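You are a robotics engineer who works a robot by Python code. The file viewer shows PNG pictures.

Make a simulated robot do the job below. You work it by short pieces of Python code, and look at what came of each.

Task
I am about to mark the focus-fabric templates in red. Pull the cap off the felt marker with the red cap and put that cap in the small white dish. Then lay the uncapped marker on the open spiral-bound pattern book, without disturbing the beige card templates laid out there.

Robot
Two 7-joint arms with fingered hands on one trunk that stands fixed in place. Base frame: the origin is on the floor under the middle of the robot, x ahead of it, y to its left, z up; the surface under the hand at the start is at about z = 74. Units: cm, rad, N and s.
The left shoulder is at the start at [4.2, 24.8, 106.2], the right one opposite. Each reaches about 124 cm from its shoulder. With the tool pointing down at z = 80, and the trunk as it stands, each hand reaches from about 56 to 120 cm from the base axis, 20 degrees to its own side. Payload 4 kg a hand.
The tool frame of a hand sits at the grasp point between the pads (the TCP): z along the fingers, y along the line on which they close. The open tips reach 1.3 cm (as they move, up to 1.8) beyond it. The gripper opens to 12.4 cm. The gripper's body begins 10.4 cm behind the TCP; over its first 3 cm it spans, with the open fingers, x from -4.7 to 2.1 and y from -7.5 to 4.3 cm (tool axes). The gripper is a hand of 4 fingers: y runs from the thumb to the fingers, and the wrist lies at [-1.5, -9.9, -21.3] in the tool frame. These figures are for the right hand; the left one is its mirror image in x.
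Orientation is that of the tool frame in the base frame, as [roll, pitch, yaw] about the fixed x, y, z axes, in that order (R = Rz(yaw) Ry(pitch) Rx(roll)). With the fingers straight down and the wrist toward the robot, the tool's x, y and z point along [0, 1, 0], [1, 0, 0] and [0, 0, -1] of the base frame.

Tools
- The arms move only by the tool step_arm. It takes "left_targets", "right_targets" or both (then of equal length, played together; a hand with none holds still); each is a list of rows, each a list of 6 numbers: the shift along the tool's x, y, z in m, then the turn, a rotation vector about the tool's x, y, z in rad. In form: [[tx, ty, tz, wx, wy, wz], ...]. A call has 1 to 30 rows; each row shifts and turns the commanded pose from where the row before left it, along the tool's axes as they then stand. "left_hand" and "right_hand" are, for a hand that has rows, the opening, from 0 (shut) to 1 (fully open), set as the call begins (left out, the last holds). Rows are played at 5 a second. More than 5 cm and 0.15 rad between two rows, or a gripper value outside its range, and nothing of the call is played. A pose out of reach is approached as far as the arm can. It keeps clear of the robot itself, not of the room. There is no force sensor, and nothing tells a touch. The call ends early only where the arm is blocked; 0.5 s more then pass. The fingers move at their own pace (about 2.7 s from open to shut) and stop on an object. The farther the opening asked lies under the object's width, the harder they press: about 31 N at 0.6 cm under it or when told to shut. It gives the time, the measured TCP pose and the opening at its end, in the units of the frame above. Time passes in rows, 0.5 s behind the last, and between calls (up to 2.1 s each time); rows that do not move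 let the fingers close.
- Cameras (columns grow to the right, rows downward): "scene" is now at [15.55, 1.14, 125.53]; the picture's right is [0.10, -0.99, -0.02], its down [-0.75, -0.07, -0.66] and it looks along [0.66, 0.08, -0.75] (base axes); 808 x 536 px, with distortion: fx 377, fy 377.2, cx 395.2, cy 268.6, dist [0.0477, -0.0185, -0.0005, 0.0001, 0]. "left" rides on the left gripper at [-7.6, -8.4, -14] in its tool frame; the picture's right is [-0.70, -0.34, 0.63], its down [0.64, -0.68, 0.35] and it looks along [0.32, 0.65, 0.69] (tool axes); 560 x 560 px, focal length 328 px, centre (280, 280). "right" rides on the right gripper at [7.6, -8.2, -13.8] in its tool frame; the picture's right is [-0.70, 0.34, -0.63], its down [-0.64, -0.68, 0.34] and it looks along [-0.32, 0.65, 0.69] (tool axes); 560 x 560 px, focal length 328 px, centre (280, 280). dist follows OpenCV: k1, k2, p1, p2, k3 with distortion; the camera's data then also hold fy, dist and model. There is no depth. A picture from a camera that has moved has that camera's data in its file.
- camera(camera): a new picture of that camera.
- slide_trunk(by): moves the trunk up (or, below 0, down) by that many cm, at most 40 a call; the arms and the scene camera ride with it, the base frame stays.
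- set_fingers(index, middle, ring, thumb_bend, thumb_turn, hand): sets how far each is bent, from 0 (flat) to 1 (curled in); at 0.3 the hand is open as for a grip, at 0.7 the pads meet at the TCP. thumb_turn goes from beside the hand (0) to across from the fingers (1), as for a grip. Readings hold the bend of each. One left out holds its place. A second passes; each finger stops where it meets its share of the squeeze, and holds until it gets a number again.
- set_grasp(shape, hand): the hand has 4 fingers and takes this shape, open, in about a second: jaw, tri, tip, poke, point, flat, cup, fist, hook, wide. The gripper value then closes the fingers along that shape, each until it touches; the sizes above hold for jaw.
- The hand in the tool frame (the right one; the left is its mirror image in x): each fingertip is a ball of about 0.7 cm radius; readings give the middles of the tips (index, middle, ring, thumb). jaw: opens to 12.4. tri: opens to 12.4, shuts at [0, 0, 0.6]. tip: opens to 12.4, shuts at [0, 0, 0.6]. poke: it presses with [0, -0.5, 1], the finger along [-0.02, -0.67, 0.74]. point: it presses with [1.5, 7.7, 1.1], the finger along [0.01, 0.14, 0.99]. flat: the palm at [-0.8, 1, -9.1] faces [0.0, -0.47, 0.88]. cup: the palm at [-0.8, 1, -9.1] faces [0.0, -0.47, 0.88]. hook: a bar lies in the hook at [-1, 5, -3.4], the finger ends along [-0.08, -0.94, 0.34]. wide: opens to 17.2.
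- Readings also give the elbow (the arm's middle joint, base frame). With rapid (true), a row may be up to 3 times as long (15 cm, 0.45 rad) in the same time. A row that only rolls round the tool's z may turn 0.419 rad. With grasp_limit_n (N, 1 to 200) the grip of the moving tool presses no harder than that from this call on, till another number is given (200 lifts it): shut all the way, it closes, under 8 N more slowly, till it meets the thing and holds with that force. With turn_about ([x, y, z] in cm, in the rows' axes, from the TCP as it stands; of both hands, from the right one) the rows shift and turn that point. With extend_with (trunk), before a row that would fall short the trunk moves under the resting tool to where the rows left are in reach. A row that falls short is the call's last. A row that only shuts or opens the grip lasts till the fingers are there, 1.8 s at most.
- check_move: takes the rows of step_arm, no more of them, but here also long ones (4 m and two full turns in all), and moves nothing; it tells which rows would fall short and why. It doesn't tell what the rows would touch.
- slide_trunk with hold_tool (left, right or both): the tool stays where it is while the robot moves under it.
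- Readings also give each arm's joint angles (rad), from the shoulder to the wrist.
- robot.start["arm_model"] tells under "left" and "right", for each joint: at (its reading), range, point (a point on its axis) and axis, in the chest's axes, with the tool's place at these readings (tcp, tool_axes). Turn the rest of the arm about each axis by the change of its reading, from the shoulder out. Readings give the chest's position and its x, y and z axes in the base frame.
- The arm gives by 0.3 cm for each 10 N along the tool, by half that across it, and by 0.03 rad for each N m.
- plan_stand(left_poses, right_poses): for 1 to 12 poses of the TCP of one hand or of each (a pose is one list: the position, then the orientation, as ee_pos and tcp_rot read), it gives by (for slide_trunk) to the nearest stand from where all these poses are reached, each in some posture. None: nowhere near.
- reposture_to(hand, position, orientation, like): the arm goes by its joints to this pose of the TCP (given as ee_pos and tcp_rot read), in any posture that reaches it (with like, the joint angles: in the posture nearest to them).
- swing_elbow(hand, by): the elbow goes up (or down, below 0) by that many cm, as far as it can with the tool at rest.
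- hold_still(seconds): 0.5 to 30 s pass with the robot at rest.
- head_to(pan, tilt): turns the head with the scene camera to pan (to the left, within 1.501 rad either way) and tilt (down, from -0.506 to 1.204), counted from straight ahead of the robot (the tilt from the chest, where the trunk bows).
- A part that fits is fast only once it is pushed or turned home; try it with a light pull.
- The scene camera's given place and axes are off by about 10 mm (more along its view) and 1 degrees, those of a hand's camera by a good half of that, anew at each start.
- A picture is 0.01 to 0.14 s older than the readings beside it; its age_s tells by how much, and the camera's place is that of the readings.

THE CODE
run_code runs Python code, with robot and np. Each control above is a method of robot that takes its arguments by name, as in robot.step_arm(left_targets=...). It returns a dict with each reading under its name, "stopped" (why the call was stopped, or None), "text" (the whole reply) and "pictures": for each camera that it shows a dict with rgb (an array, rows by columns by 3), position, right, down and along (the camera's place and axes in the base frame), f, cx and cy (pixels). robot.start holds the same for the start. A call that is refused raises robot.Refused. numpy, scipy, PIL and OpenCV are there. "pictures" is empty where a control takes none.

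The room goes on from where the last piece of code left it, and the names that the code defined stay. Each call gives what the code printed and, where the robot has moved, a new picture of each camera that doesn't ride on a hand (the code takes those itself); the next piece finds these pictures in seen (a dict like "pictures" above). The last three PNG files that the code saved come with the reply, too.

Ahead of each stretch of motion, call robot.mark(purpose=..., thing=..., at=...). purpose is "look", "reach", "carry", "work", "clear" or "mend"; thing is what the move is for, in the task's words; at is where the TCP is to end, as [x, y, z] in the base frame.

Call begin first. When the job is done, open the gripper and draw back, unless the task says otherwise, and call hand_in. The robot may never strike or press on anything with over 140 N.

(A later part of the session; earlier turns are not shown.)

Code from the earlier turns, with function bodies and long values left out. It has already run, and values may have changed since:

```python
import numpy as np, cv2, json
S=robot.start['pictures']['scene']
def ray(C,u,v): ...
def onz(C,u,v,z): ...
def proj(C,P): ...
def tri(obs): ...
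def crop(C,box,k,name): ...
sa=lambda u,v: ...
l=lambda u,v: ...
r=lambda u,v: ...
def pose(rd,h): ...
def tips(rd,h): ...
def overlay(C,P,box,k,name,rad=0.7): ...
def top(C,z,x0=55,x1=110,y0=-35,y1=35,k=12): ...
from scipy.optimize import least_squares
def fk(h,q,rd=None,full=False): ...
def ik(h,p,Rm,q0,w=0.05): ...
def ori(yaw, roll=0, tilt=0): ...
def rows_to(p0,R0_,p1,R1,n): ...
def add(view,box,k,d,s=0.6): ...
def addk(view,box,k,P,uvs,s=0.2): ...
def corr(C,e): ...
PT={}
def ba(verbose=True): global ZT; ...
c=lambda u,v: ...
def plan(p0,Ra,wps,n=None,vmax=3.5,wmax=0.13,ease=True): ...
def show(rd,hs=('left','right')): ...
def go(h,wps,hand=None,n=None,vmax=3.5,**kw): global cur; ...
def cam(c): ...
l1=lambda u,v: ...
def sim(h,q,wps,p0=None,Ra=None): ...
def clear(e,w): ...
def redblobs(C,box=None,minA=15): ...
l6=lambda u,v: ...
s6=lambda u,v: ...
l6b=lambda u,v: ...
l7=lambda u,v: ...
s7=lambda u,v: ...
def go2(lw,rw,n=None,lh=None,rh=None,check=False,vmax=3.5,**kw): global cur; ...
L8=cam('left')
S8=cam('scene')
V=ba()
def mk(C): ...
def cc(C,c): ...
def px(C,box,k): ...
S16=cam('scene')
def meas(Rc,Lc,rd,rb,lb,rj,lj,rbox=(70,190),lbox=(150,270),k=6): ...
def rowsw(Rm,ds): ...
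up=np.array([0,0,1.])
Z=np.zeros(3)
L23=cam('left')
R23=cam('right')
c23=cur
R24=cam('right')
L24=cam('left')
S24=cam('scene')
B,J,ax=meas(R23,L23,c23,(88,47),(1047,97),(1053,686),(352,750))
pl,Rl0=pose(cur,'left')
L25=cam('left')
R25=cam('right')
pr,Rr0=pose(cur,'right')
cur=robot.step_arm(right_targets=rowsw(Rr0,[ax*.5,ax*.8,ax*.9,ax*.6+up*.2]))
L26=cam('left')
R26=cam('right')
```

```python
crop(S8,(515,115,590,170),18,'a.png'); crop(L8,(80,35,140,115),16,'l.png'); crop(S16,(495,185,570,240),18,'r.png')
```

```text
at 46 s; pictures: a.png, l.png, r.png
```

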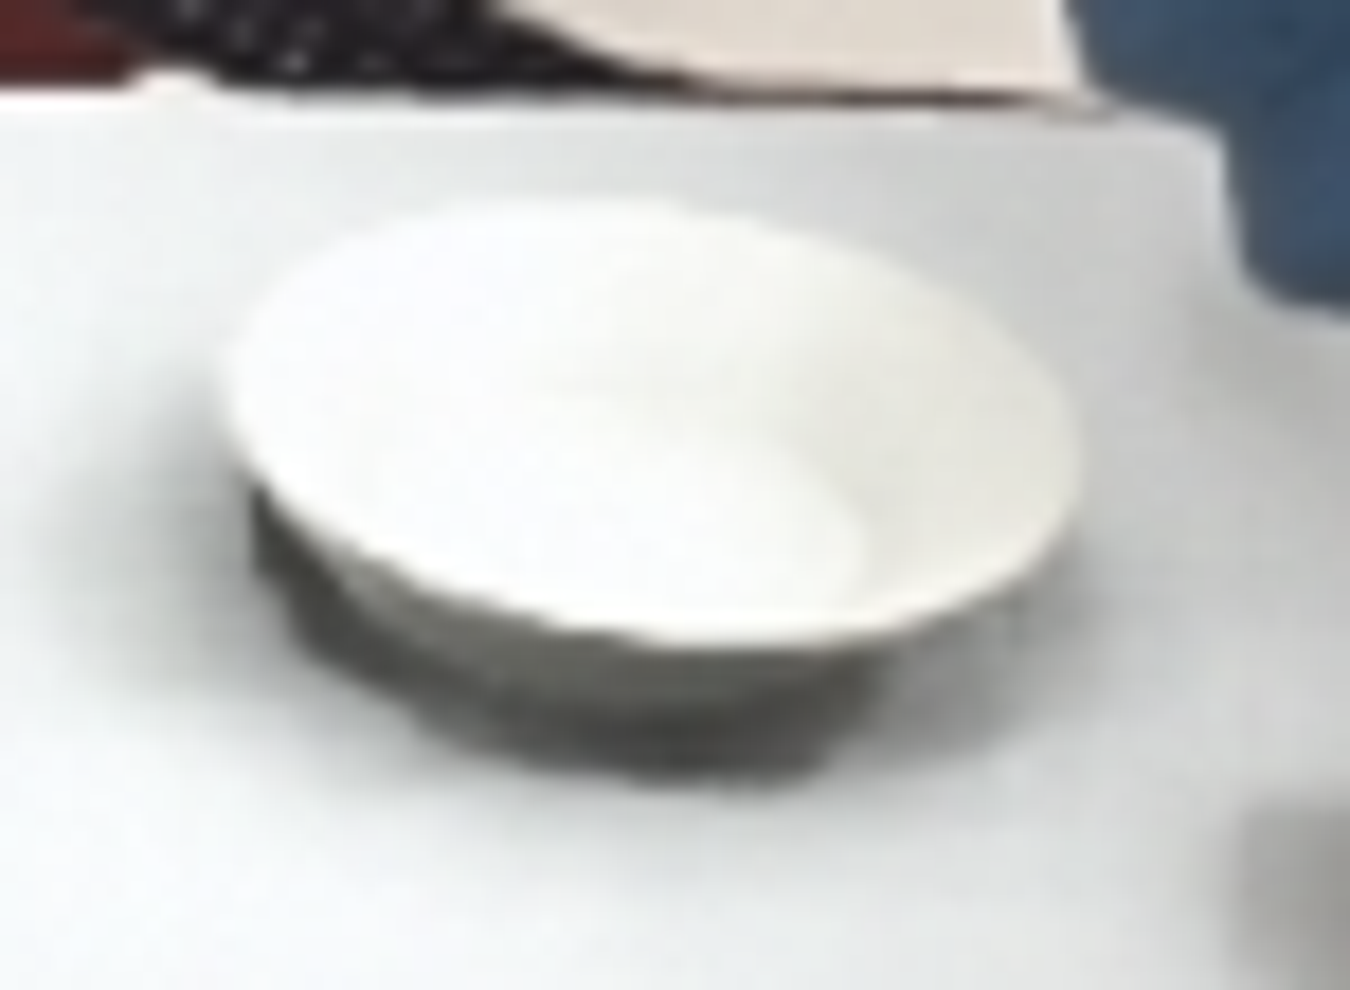

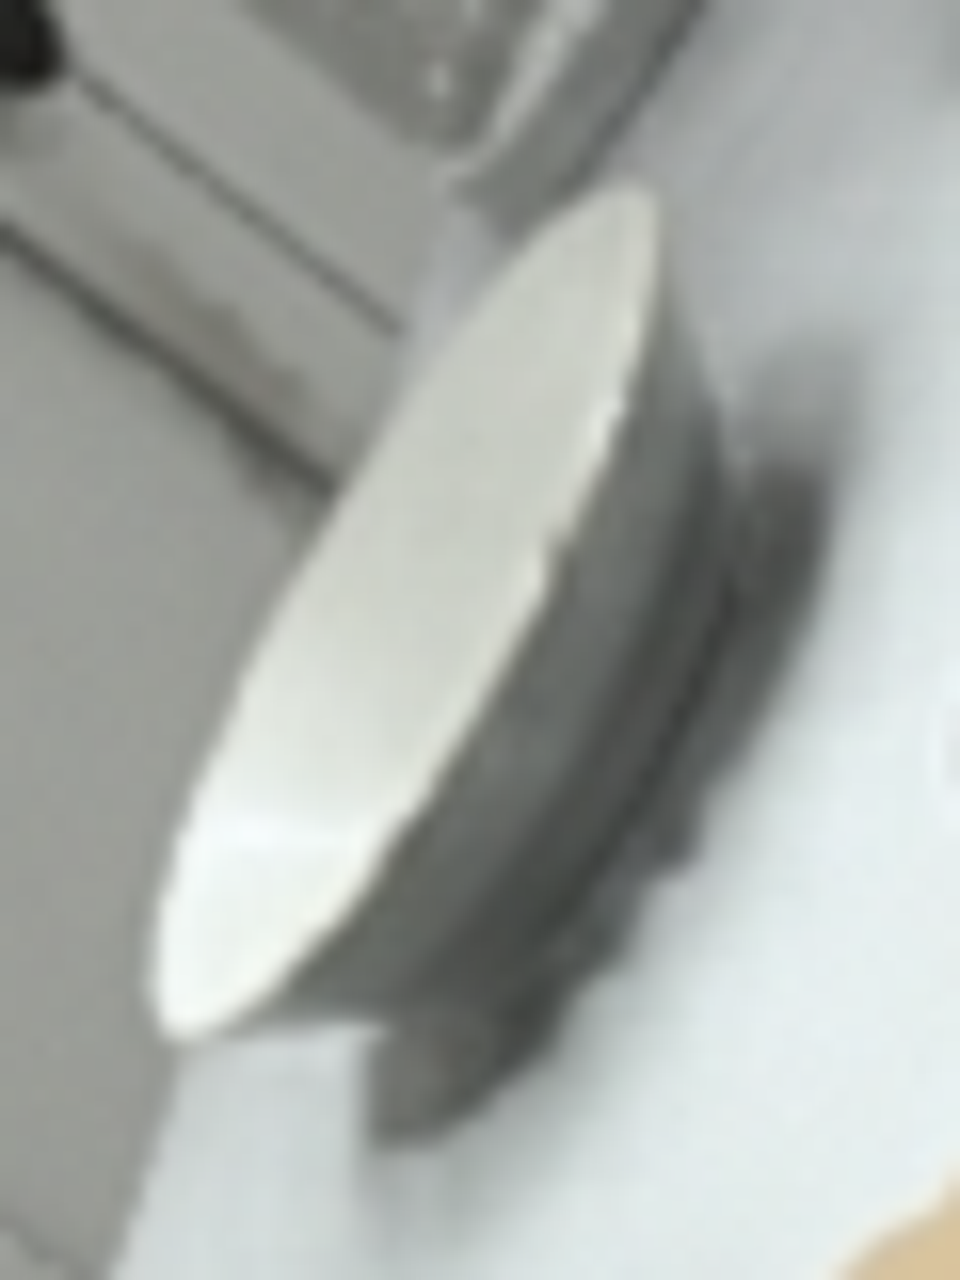

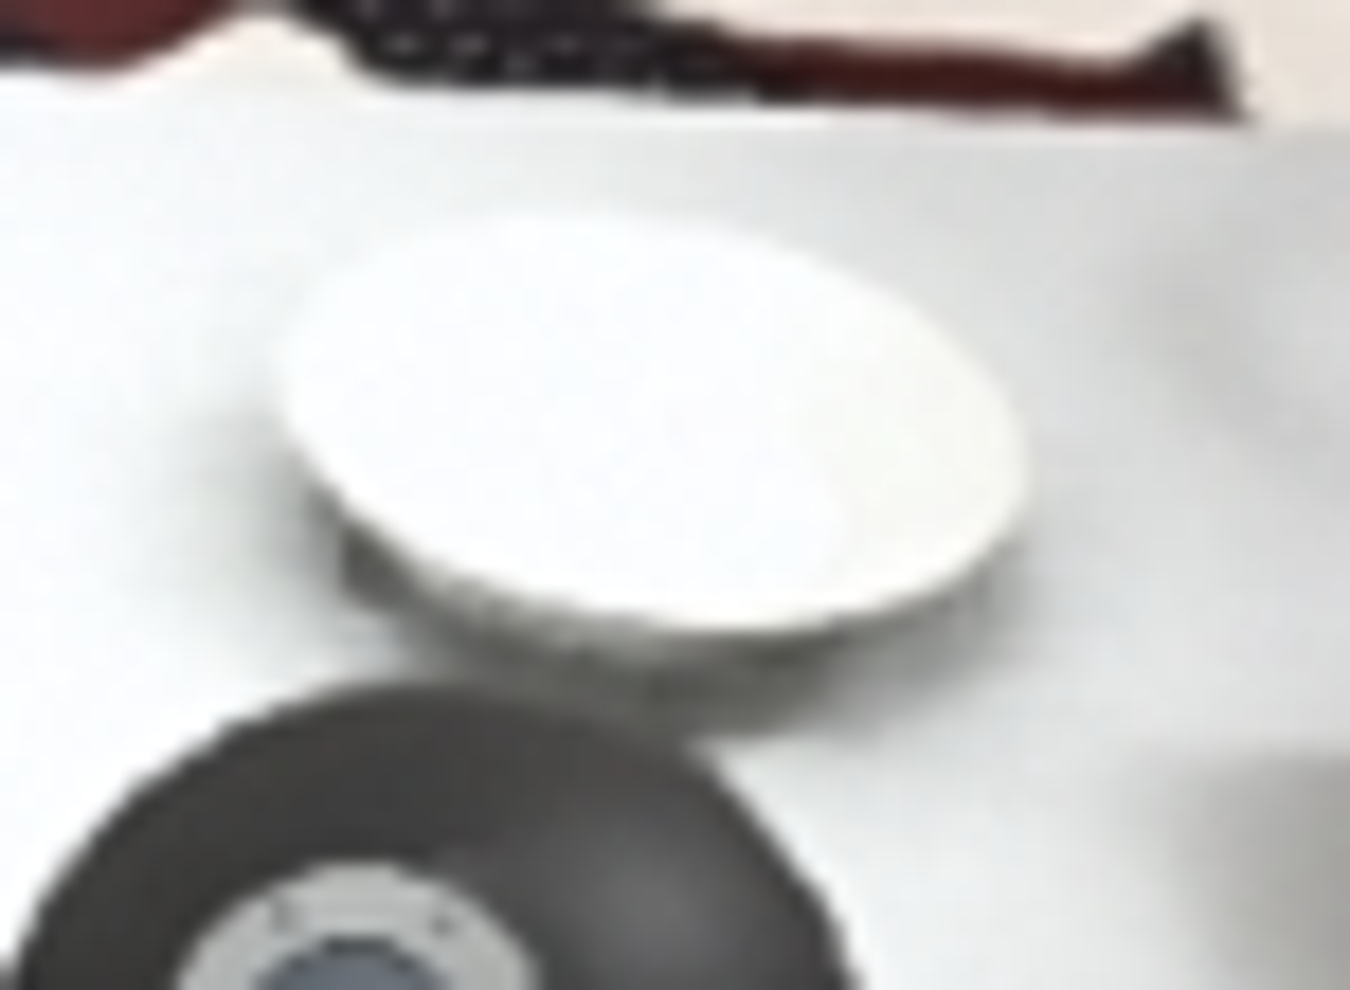

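```python
obs=[(px(V['S8'],(515,115),18),[(222,380),(300,270),(560,198),(800,235),(1000,335),(1085,460),(1000,585),(750,645),(520,610),(330,530)]),
(px(V['L8'],(80,35),16),[(630,182),(655,250),(560,560),(400,840),(270,995),(180,1040),(152,950),(240,680),(380,430),(520,260)]),
(px(cc(S16,'scene'),(495,185),18),[(278,380),(370,255),(560,212),(800,255),(1030,460),(950,580),(740,628),(480,575),(330,490)])]
def f(x):
    r=[]
    for g,ps in obs:
        for u in ps:
            C,a,b=g(*u); P=onz(C,a,b,x[2]); d=P[:2]-x[:2]; Q=np.r_[x[:2]+d/np.linalg.norm(d)*x[3],x[2]]
            th=np.linspace(0,2*np.pi,1); tt=np.r_[-d[1],d[0],0]/np.linalg.norm(d); t2=proj(C,Q+tt*.05)-proj(C,Q); t2/=np.linalg.norm(t2); e=proj(C,Q)-[a,b]; r.append(e[0]*t2[1]-e[1]*t2[0])
    return r
s=least_squares(f,[101,-27,77,5]); DISH=s.x; print(DISH,np.std(s.fun))
g=obs[0][0]
for z in(74.4,74.7,75.0): print(z,[np.linalg.norm(onz(*g(*u),z)[:2]-DISH[:2]).round(2) for u in[(865,545),(780,450),(680,425)]])
pr,Rr0=pose(cur,'right')
for yw in(45,25,10):
    Rd=ori(yw,8,0); Pd=np.r_[DISH[:2],76.3]
    o=sim('right',cur['right_joint angles'],[([77,-4,82],ori(70,24,2)),(Pd+[-2,2,6],Rd),(Pd,Rd)]); print(yw)
    for q,e,w,err in o: print(q,e,w,round(err,2),clear(e,w))
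```

```text
[101.57 -26.44  76.46   5.44] 0.4239914047669866
74.4 [np.float64(3.47), np.float64(3.8), np.float64(3.55)]
74.7 [np.float64(3.29), np.float64(3.32), np.float64(3.0)]
75.0 [np.float64(3.19), np.float64(2.86), np.float64(2.45)]
45
[ 0.85  0.57 -0.81  1.65  1.51 -0.92 -0.6 ] [ 36.39 -50.71  86.69] [ 73.05 -21.39  97.4 ] 0.0 (np.float64(17.1), np.float64(12.7))
[ 1.15  0.49 -0.86  1.01  1.34 -1.02 -0.54] [ 45.36 -47.01  97.14] [ 91.6  -34.53 102.04] 0.0 (np.float64(23.8), np.float64(14.1))
[ 1.14  0.43 -0.84  0.84  1.38 -0.97 -0.7 ] [ 46.1  -44.39  96.04] [ 93.6  -36.53  96.04] 0.0 (np.float64(21.8), np.float64(11.0))
25
[ 0.85  0.57 -0.81  1.65  1.51 -0.92 -0.6 ] [ 36.39 -50.71  86.69] [ 73.05 -21.39  97.4 ] 0.0 (np.float64(17.1), np.float64(12.7))
[ 1.11  0.51 -0.85  1.16  0.98 -0.97 -0.02] [ 44.   -48.01  95.41] [ 88.63 -31.19 102.04] 0.0 (np.float64(22.5), np.float64(13.3))
[ 1.09  0.47 -0.85  1.01  1.02 -0.88 -0.13] [ 44.3  -46.15  94.1 ] [ 90.63 -33.19  96.04] 0.0 (np.float64(20.3), np.float64(10.0))
10
[ 0.85  0.57 -0.81  1.65  1.51 -0.92 -0.6 ] [ 36.39 -50.71  86.69] [ 73.05 -21.39  97.4 ] 0.0 (np.float64(17.1), np.float64(12.7))
[ 1.07  0.48 -0.81  1.22  0.69 -1.04  0.33] [ 43.69 -46.84  93.64] [ 87.25 -28.13 102.04] 0.0 (np.float64(21.1), np.float64(12.6))
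[ 1.05  0.45 -0.82  1.08  0.71 -0.93  0.26] [ 43.74 -45.43  92.46] [ 89.25 -30.13  96.04] 0.0 (np.float64(19.1), np.float64(9.3))
at 46 s; pictures: none, as the robot has not moved
```

```python
Rd=ori(45,3,0); Pd=np.r_[DISH[:2],76.65]-Rd[:,1]*0.5*np.array([1,1,0])
Rp=ori(1,0,0); Pp=np.array([74.6,7.0,79.0])
rw=[([78,-4,81],ori(72,24,3)),(Pd+[-5,5,5],ori(50,7,0)),(Pd+[-.5,.5,2.6],Rd),(Pd,Rd)]
lw=[([64,5.5,79.3],ori(-75,6)),(Pp,Rp)]
pl,Rl0=pose(cur,'left'); pr,Rr0=pose(cur,'right')
A=dict(left_targets=plan(pl,Rl0,lw,n=20),right_targets=plan(pr,Rr0,rw,n=20,vmax=3.0))
for k,v in A.items(): v=np.array(v); print(k,np.linalg.norm(v[:,:3],axis=1).max(),np.linalg.norm(v[:,3:],axis=1).max())
ck=robot.check_move(**A)['text']; print(ck)
if 'every row is in reach' in ck:
    robot.mark(purpose='carry',thing='red cap',at=[float(x) for x in Pd])
    cur=robot.step_arm(**A); show(cur)
    L27=cam('left');R27=cam('right'); c27=cur
    crop(R27,(0,0,560,560),3,'r.png'); crop(L27,(0,0,560,560),3,'l.png')
```

```text
left_targets 0.009501461898545822 0.10524701549105926
right_targets 0.02852353091651606 0.04992914269848201
every row is in reach
left fingertips at the last pose, as now bent (base frame): [[75.5, 6.0, 78.5], [74.7, 7.9, 78.7], [73.9, 9.4, 87.0], [74.2, 6.9, 78.4]]
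right fingertips at the last pose, as now bent (base frame): [[101.1, -25.5, 76.5], [102.2, -27.3, 76.7], [102.2, -29.2, 84.8], [101.3, -26.7, 76.3]]
t 51.2 stopped None
left [74.52, 7.03, 78.97] [-3.139, 0.0, 1.586] gap 0.04 tips [[-0.84, 0.99, 0.41], [0.88, 0.33, 0.3], [2.38, -0.63, -8.0], [-0.14, -0.31, 0.67]] bend [0.68, 0.71, 1.0, 0.74, 1.0] q [0.691, 0.307, -0.642, 1.859, 0.227, -1.658, 0.702] elbow [34.07, 38.65, 77.8]
right [101.33, -26.86, 76.92] [3.089, 0.004, 2.355] gap 0.0 tips [[0.84, 0.85, 0.48], [-0.96, 0.3, 0.26], [-2.4, -0.59, -7.91], [0.05, 0.14, 0.63]] bend [0.7, 0.71, 1.0, 0.74, 1.0] q [1.178, 0.442, -0.885, 0.852, 1.342, -1.035, -0.637] elbow [46.78, -44.31, 97.71]
at 51 s; pictures: scene, r.png, l.png
```

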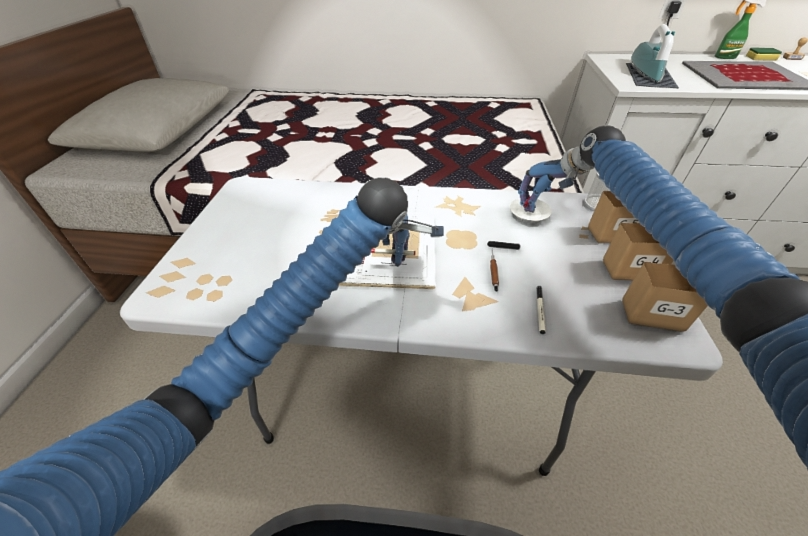

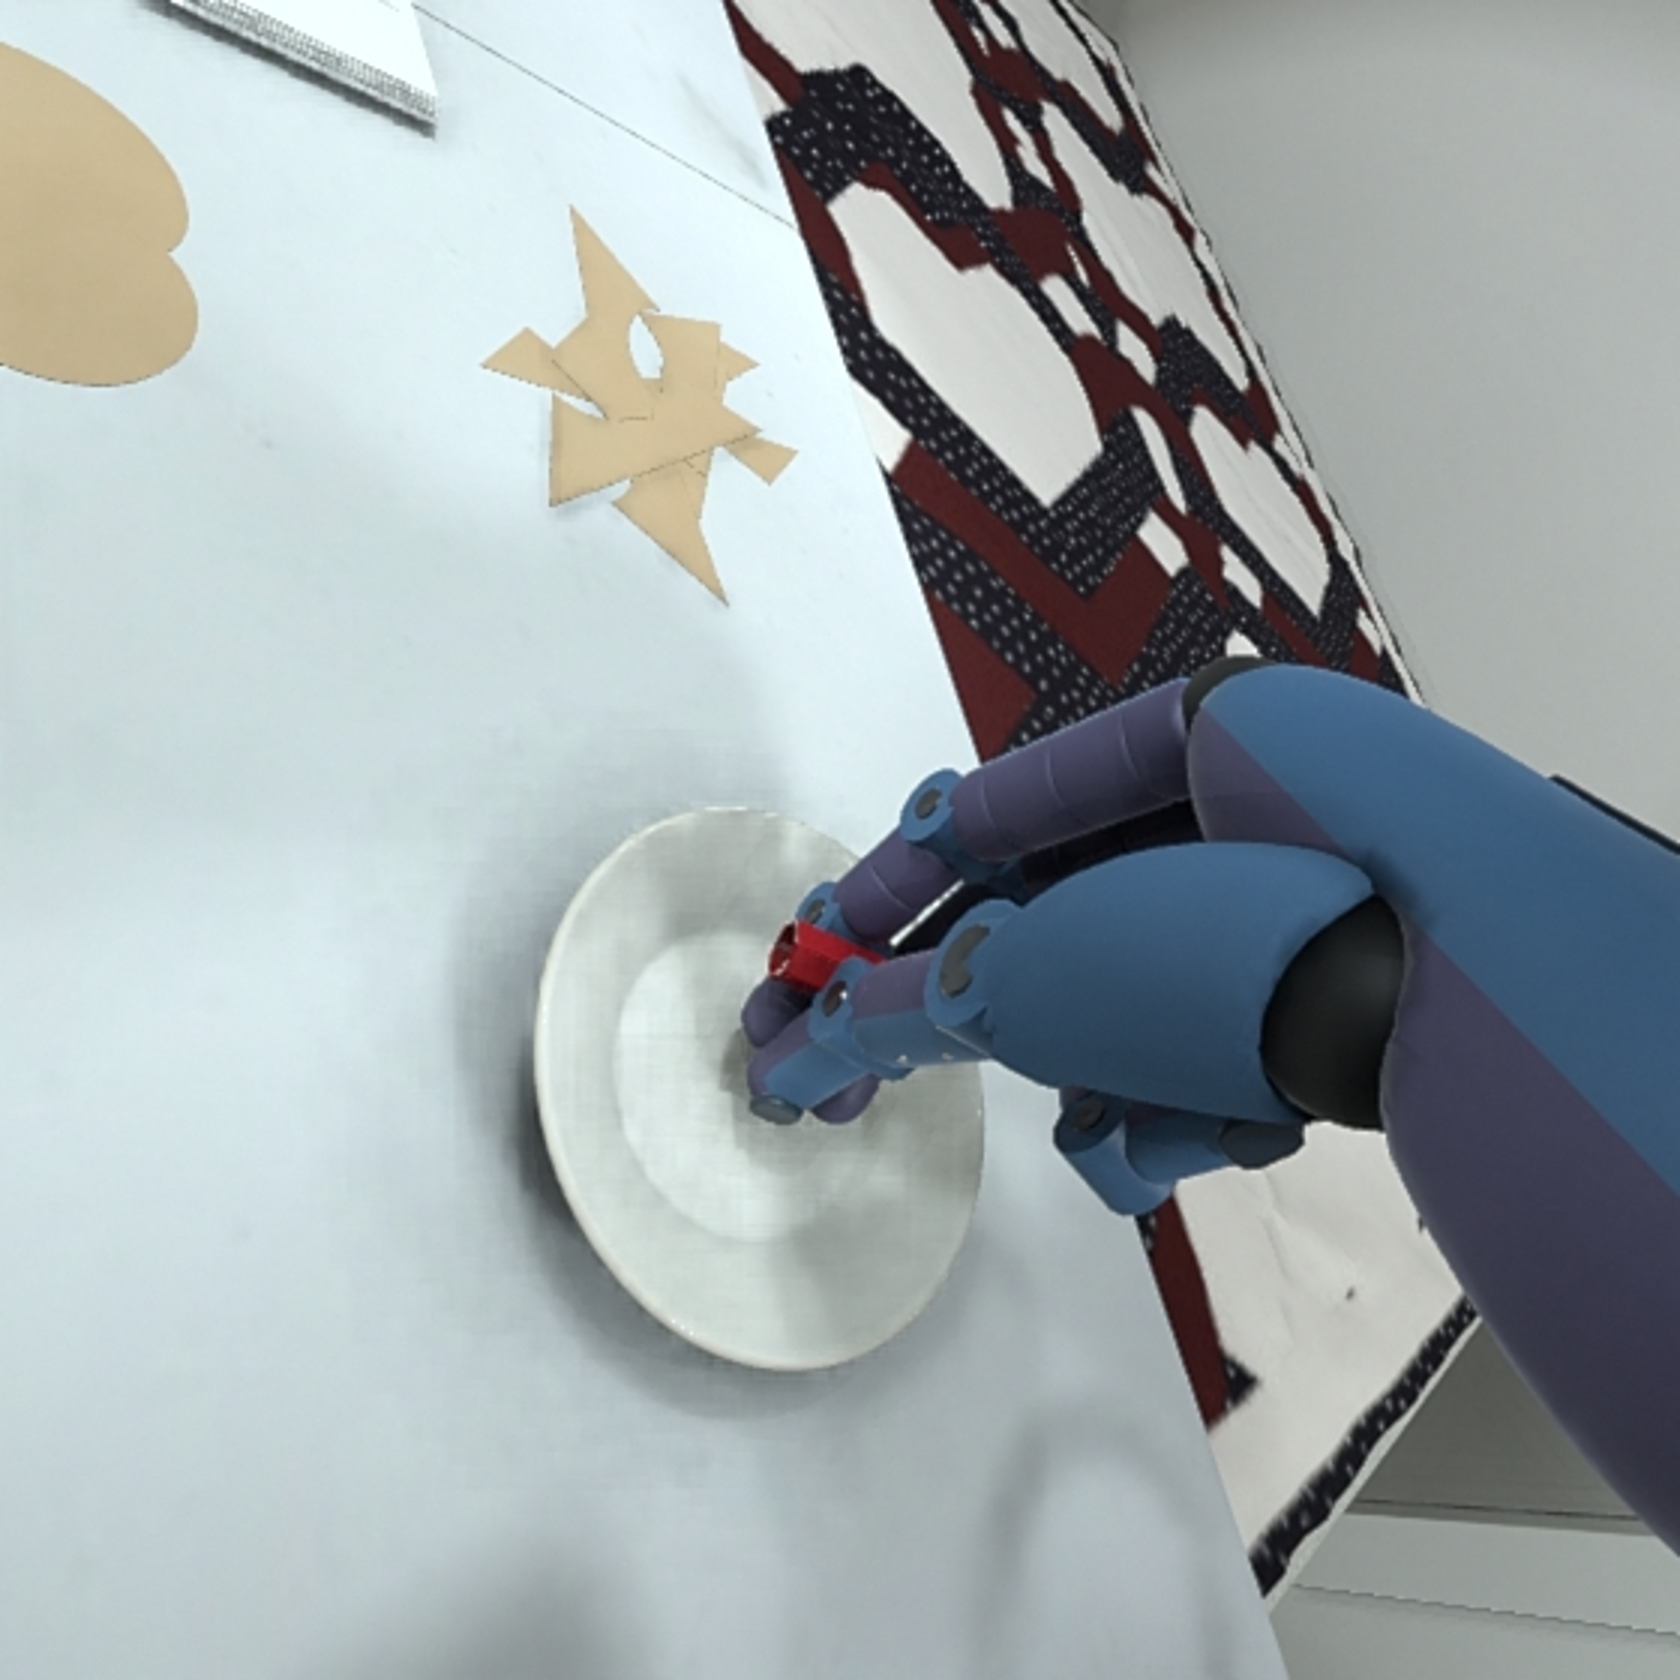

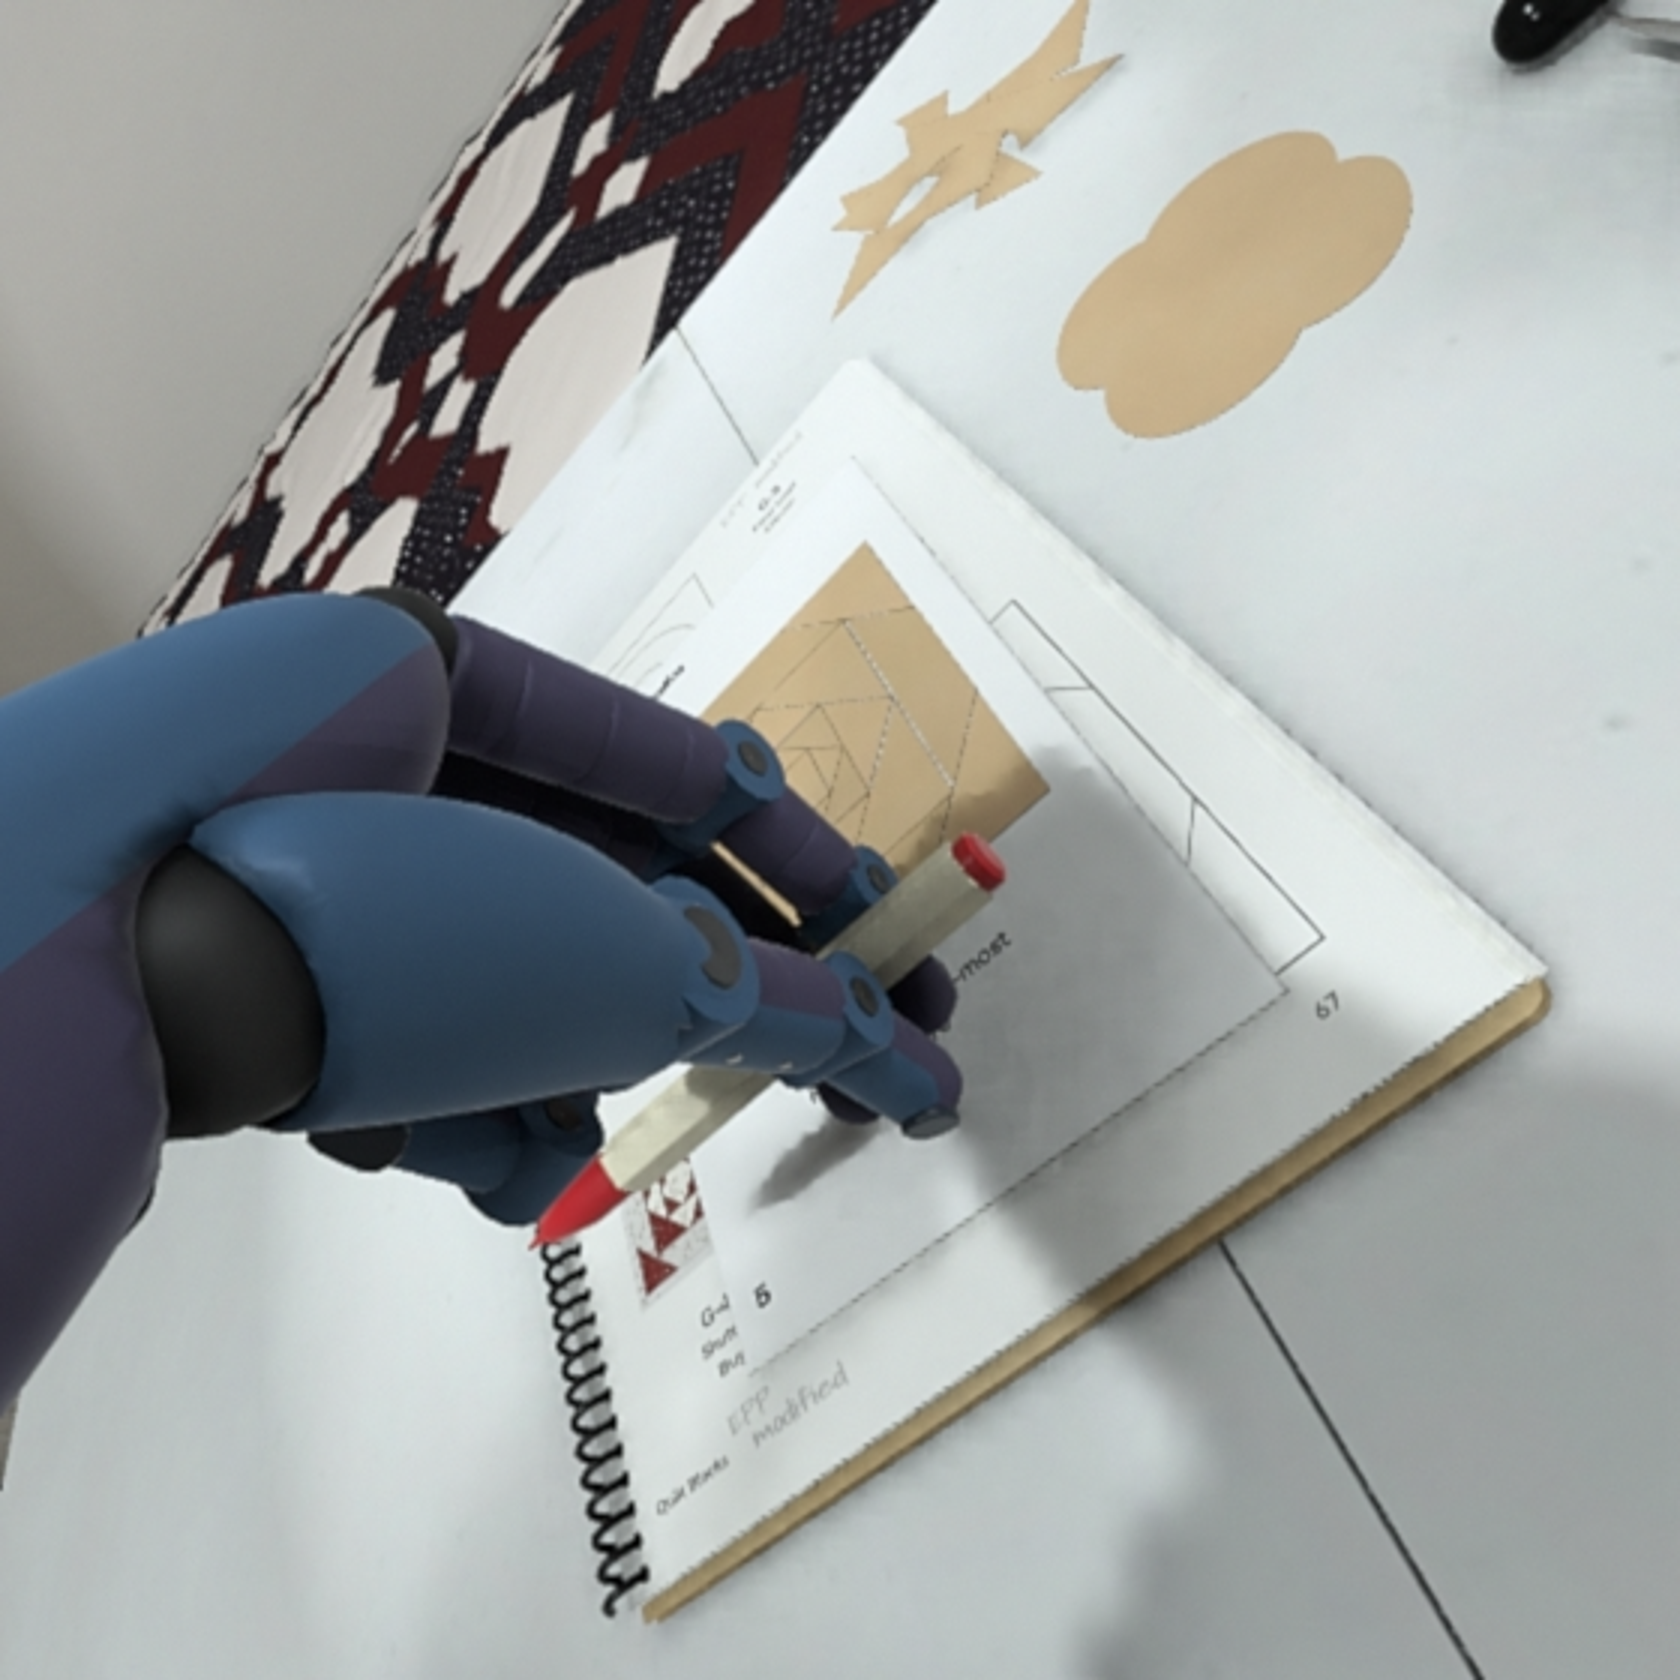

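```python
show(cur,['left','right'])
Cr=cam('right'); Cs=cam('scene')
from PIL import Image
Image.fromarray(Cr['rgb']).resize((1120,1120)).save('r.png')
Image.fromarray(Cs['rgb']).resize((1616,1072)).save('s.png')
```

```text
t 51.2 stopped None
left [74.52, 7.03, 78.97] [-3.139, 0.0, 1.586] gap 0.04 tips [[-0.84, 0.99, 0.41], [0.88, 0.33, 0.3], [2.38, -0.63, -8.0], [-0.14, -0.31, 0.67]] bend [0.68, 0.71, 1.0, 0.74, 1.0] q [0.691, 0.307, -0.642, 1.859, 0.227, -1.658, 0.702] elbow [34.07, 38.65, 77.8]
right [101.33, -26.86, 76.92] [3.089, 0.004, 2.355] gap 0.0 tips [[0.84, 0.85, 0.48], [-0.96, 0.3, 0.26], [-2.4, -0.59, -7.91], [0.05, 0.14, 0.63]] bend [0.7, 0.71, 1.0, 0.74, 1.0] q [1.178, 0.442, -0.885, 0.852, 1.342, -1.035, -0.637] elbow [46.78, -44.31, 97.71]
at 51 s; pictures: r.png, s.png
```

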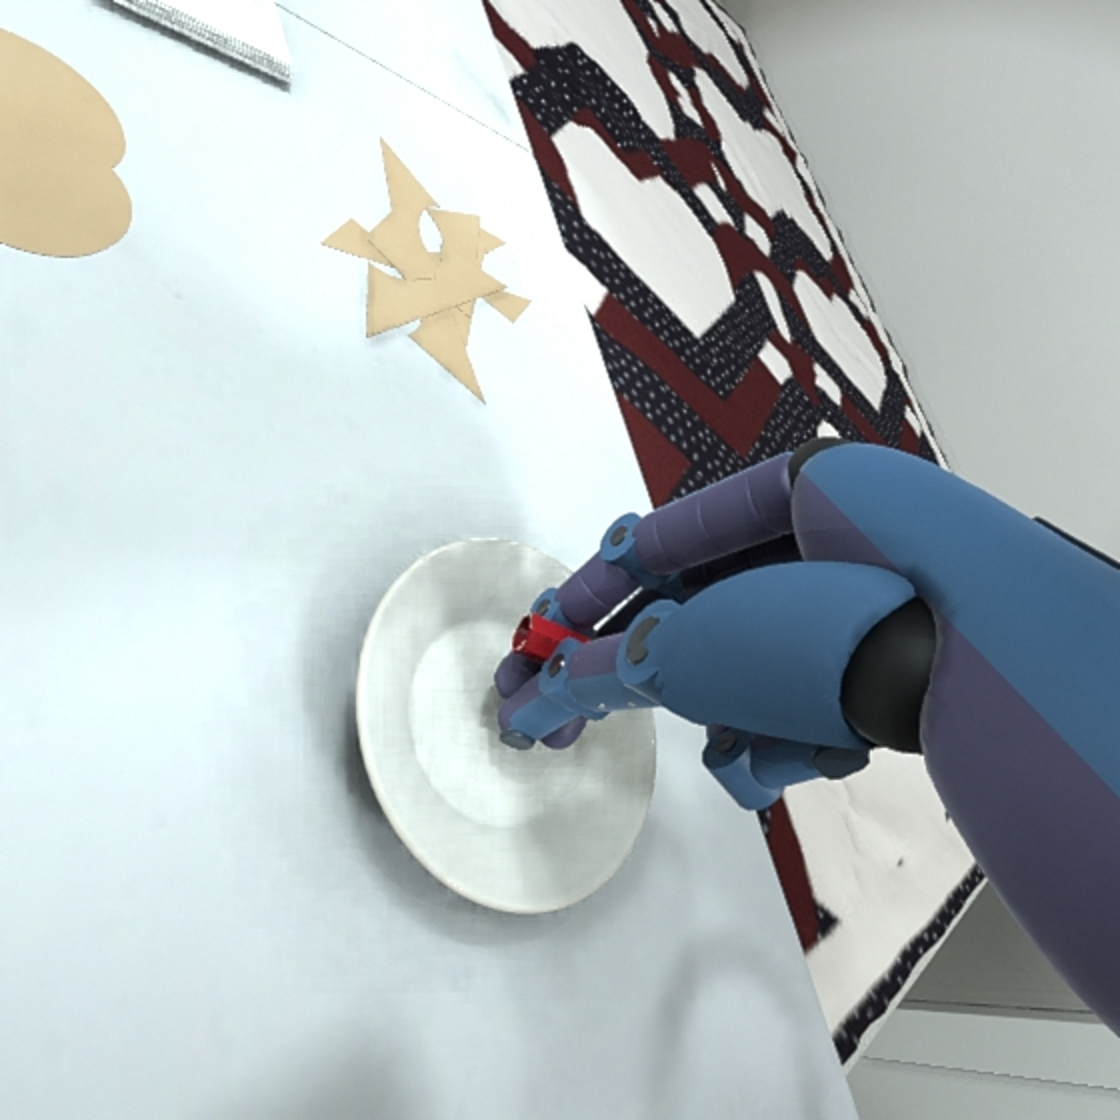

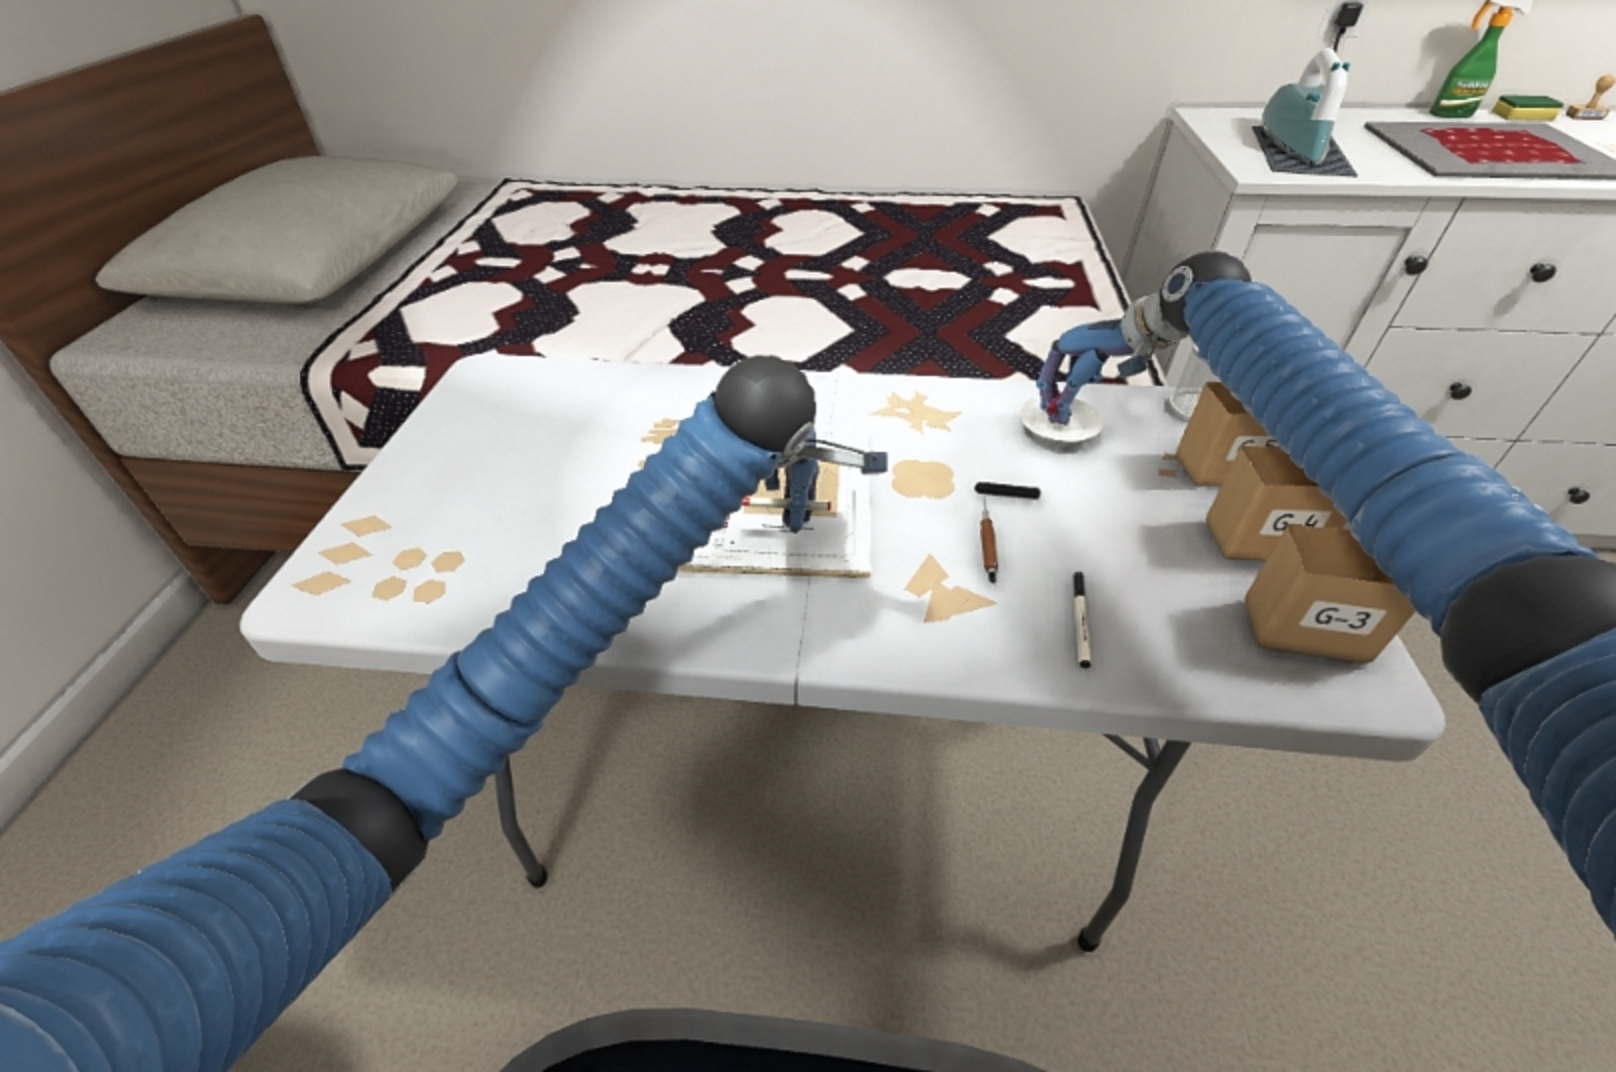

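```python
robot.mark(purpose='carry',thing='red cap',at=[101.35,-26.85,76.55])
p,R=pose(cur,'right')
cur=robot.step_arm(right_targets=rowsw(R,[(0,0,-0.2),(0,0,-0.17),(0,0,0),(0,0,0)]),right_hand=0.17)
show(cur,['right'])
Cr=cam('right'); crop(Cr,(150,230,370,480),4,'r.png')
```

```text
t 52.5 stopped None
right [101.21, -26.84, 76.45] [3.089, 0.004, 2.355] gap 2.25 tips [[0.86, 1.95, 0.49], [-0.93, 1.76, 0.36], [-2.4, -0.87, -7.08], [0.0, -1.73, 0.67]] bend [0.62, 0.64, 0.97, 0.63, 1.0] q [1.175, 0.44, -0.883, 0.852, 1.342, -1.031, -0.639] elbow [46.41, -44.22, 97.91]
at 52 s; pictures: scene, r.png
```

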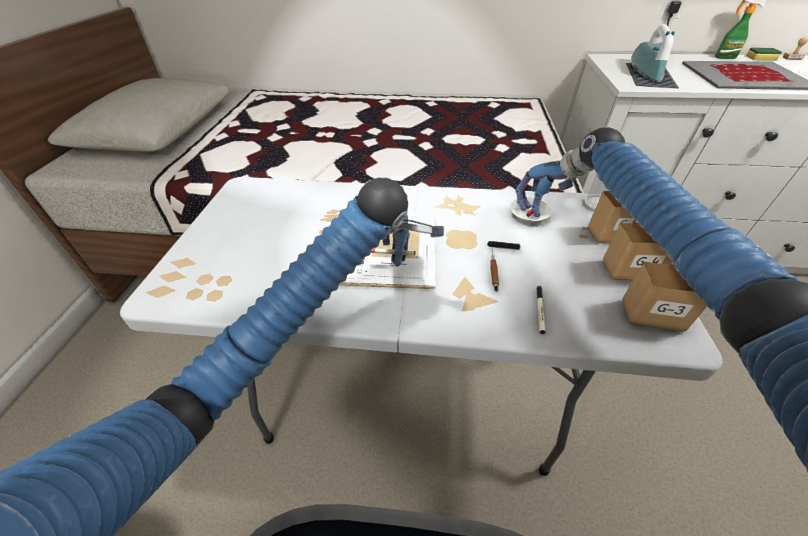

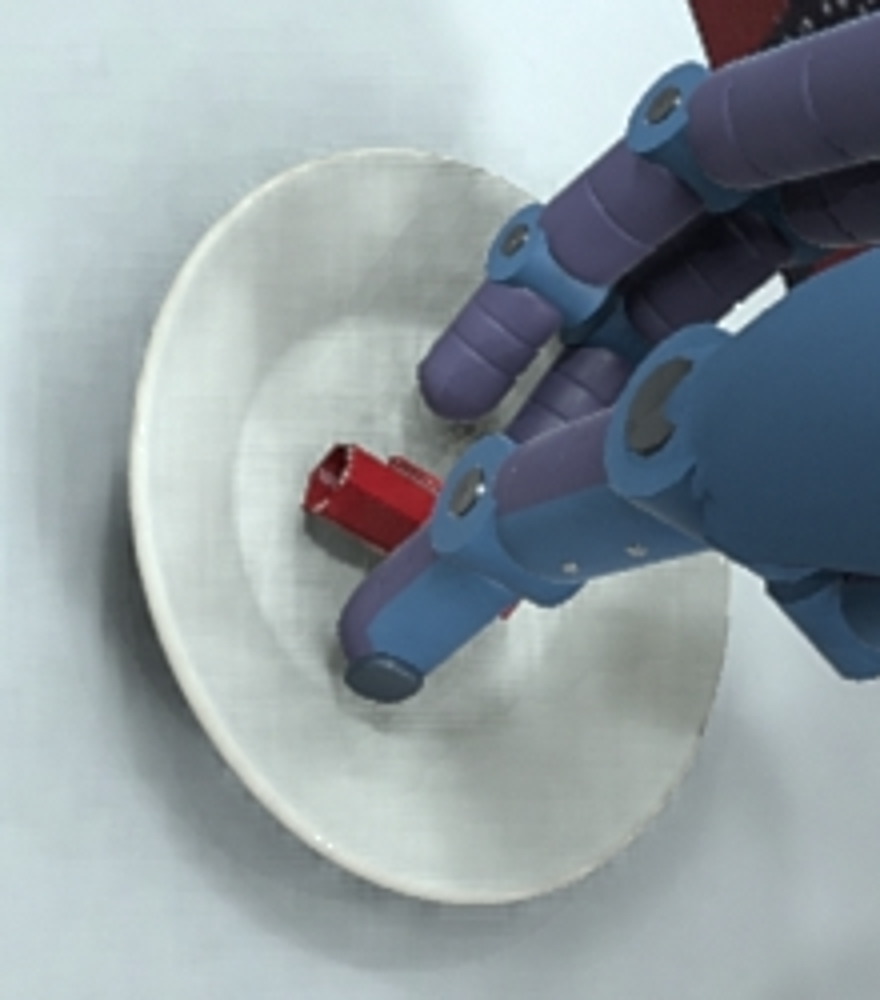

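```python
Cl=cam('left'); Image.fromarray(Cl['rgb']).resize((1120,1120)).save('l.png')
print({k:np.round(v,1) for k,v in PT.items()})
crop(S,(280,190,480,340),6,'s0.png')
```

```text
{'b_5': array([74.3, 14.5, 75. ]), 'b_fl': array([91. , 14.4, 75. ]), 'b_fr': array([91.3,  3. , 75. ]), 'b_i1': array([81.7, 12.3, 75. ]), 'b_i2': array([81.8,  4.6, 75. ]), 'b_i3': array([89.3,  4.8, 75. ]), 'b_i4': array([89.1, 12.4, 75. ]), 'b_nl': array([79.6, 14.1, 75. ]), 'b_nr': array([79.9,  2.7, 75. ]), 'p_fl': array([96.8, 20.7, 74.9]), 'p_nl': array([85.6, 20. , 74.8]), 'p_nr': array([73.7,  0.3, 74.9]), 'p_redfl': array([79.9, 18.3, 74.9]), 'p_rednl': array([76. , 18.2, 74.9]), 't_a': array([75.7, -8.5, 74.1]), 't_b': array([69.6, -5.6, 74.1]), 't_c': array([68.7, -7.3, 74.1]), 't_d': array([ 72.1, -10.6,  74.1]), 't_e': array([65. , -7.7, 74.1]), 't_f': array([ 68.6, -15.7,  74.1]), 't_g': array([ 70.8, -11.4,  74.1]), 't_pileA': array([84.6, 27.7, 74.1]), 't_pileB': array([85.1, 26.6, 74.1]), 't_pileC': array([91. , 26.9, 74.1]), 't_seam': array([114.3,   4.9,  74.1]), 't_star1': array([103.6,  -0.6,  74.1]), 't_star2': array([105.2, -13.8,  74.1]), 't_star3': array([100.6, -12. ,  74.1]), 't_star4': array([99.5, -8. , 74.1]), 't_strip': array([99.2, 24.6, 74.1]), 'x_blk': array([ 60.8, -23.4,  74.6]), 't_bk': array([69.9, 20.6, 74.1]), 'x_cap': array([69.5, 19.5, 75.3]), 'x_end': array([57.2, 18.5, 74.7]), 'x_far0': array([57.3, 18.4, 75.6]), 'x_far1': array([70.2, 16.6, 70.7]), 'x_ridge0': array([57.5, 18.7, 75.1]), 'x_ridge1': array([66.5, 19.2, 74.8]), 'x_side0': array([57.4, 19.1, 74.7]), 'x_side1': array([66.3, 19.6, 74.6]), 'x_txt': array([59.9, 18.7, 75.3]), 'y_end': array([58.5, 21.3, 76. ]), 'z_end': array([55.2, 25. , 74.6]), 'z_cap': array([66.3, 31.5, 75. ])}
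at 52 s; pictures: l.png, s0.png
```

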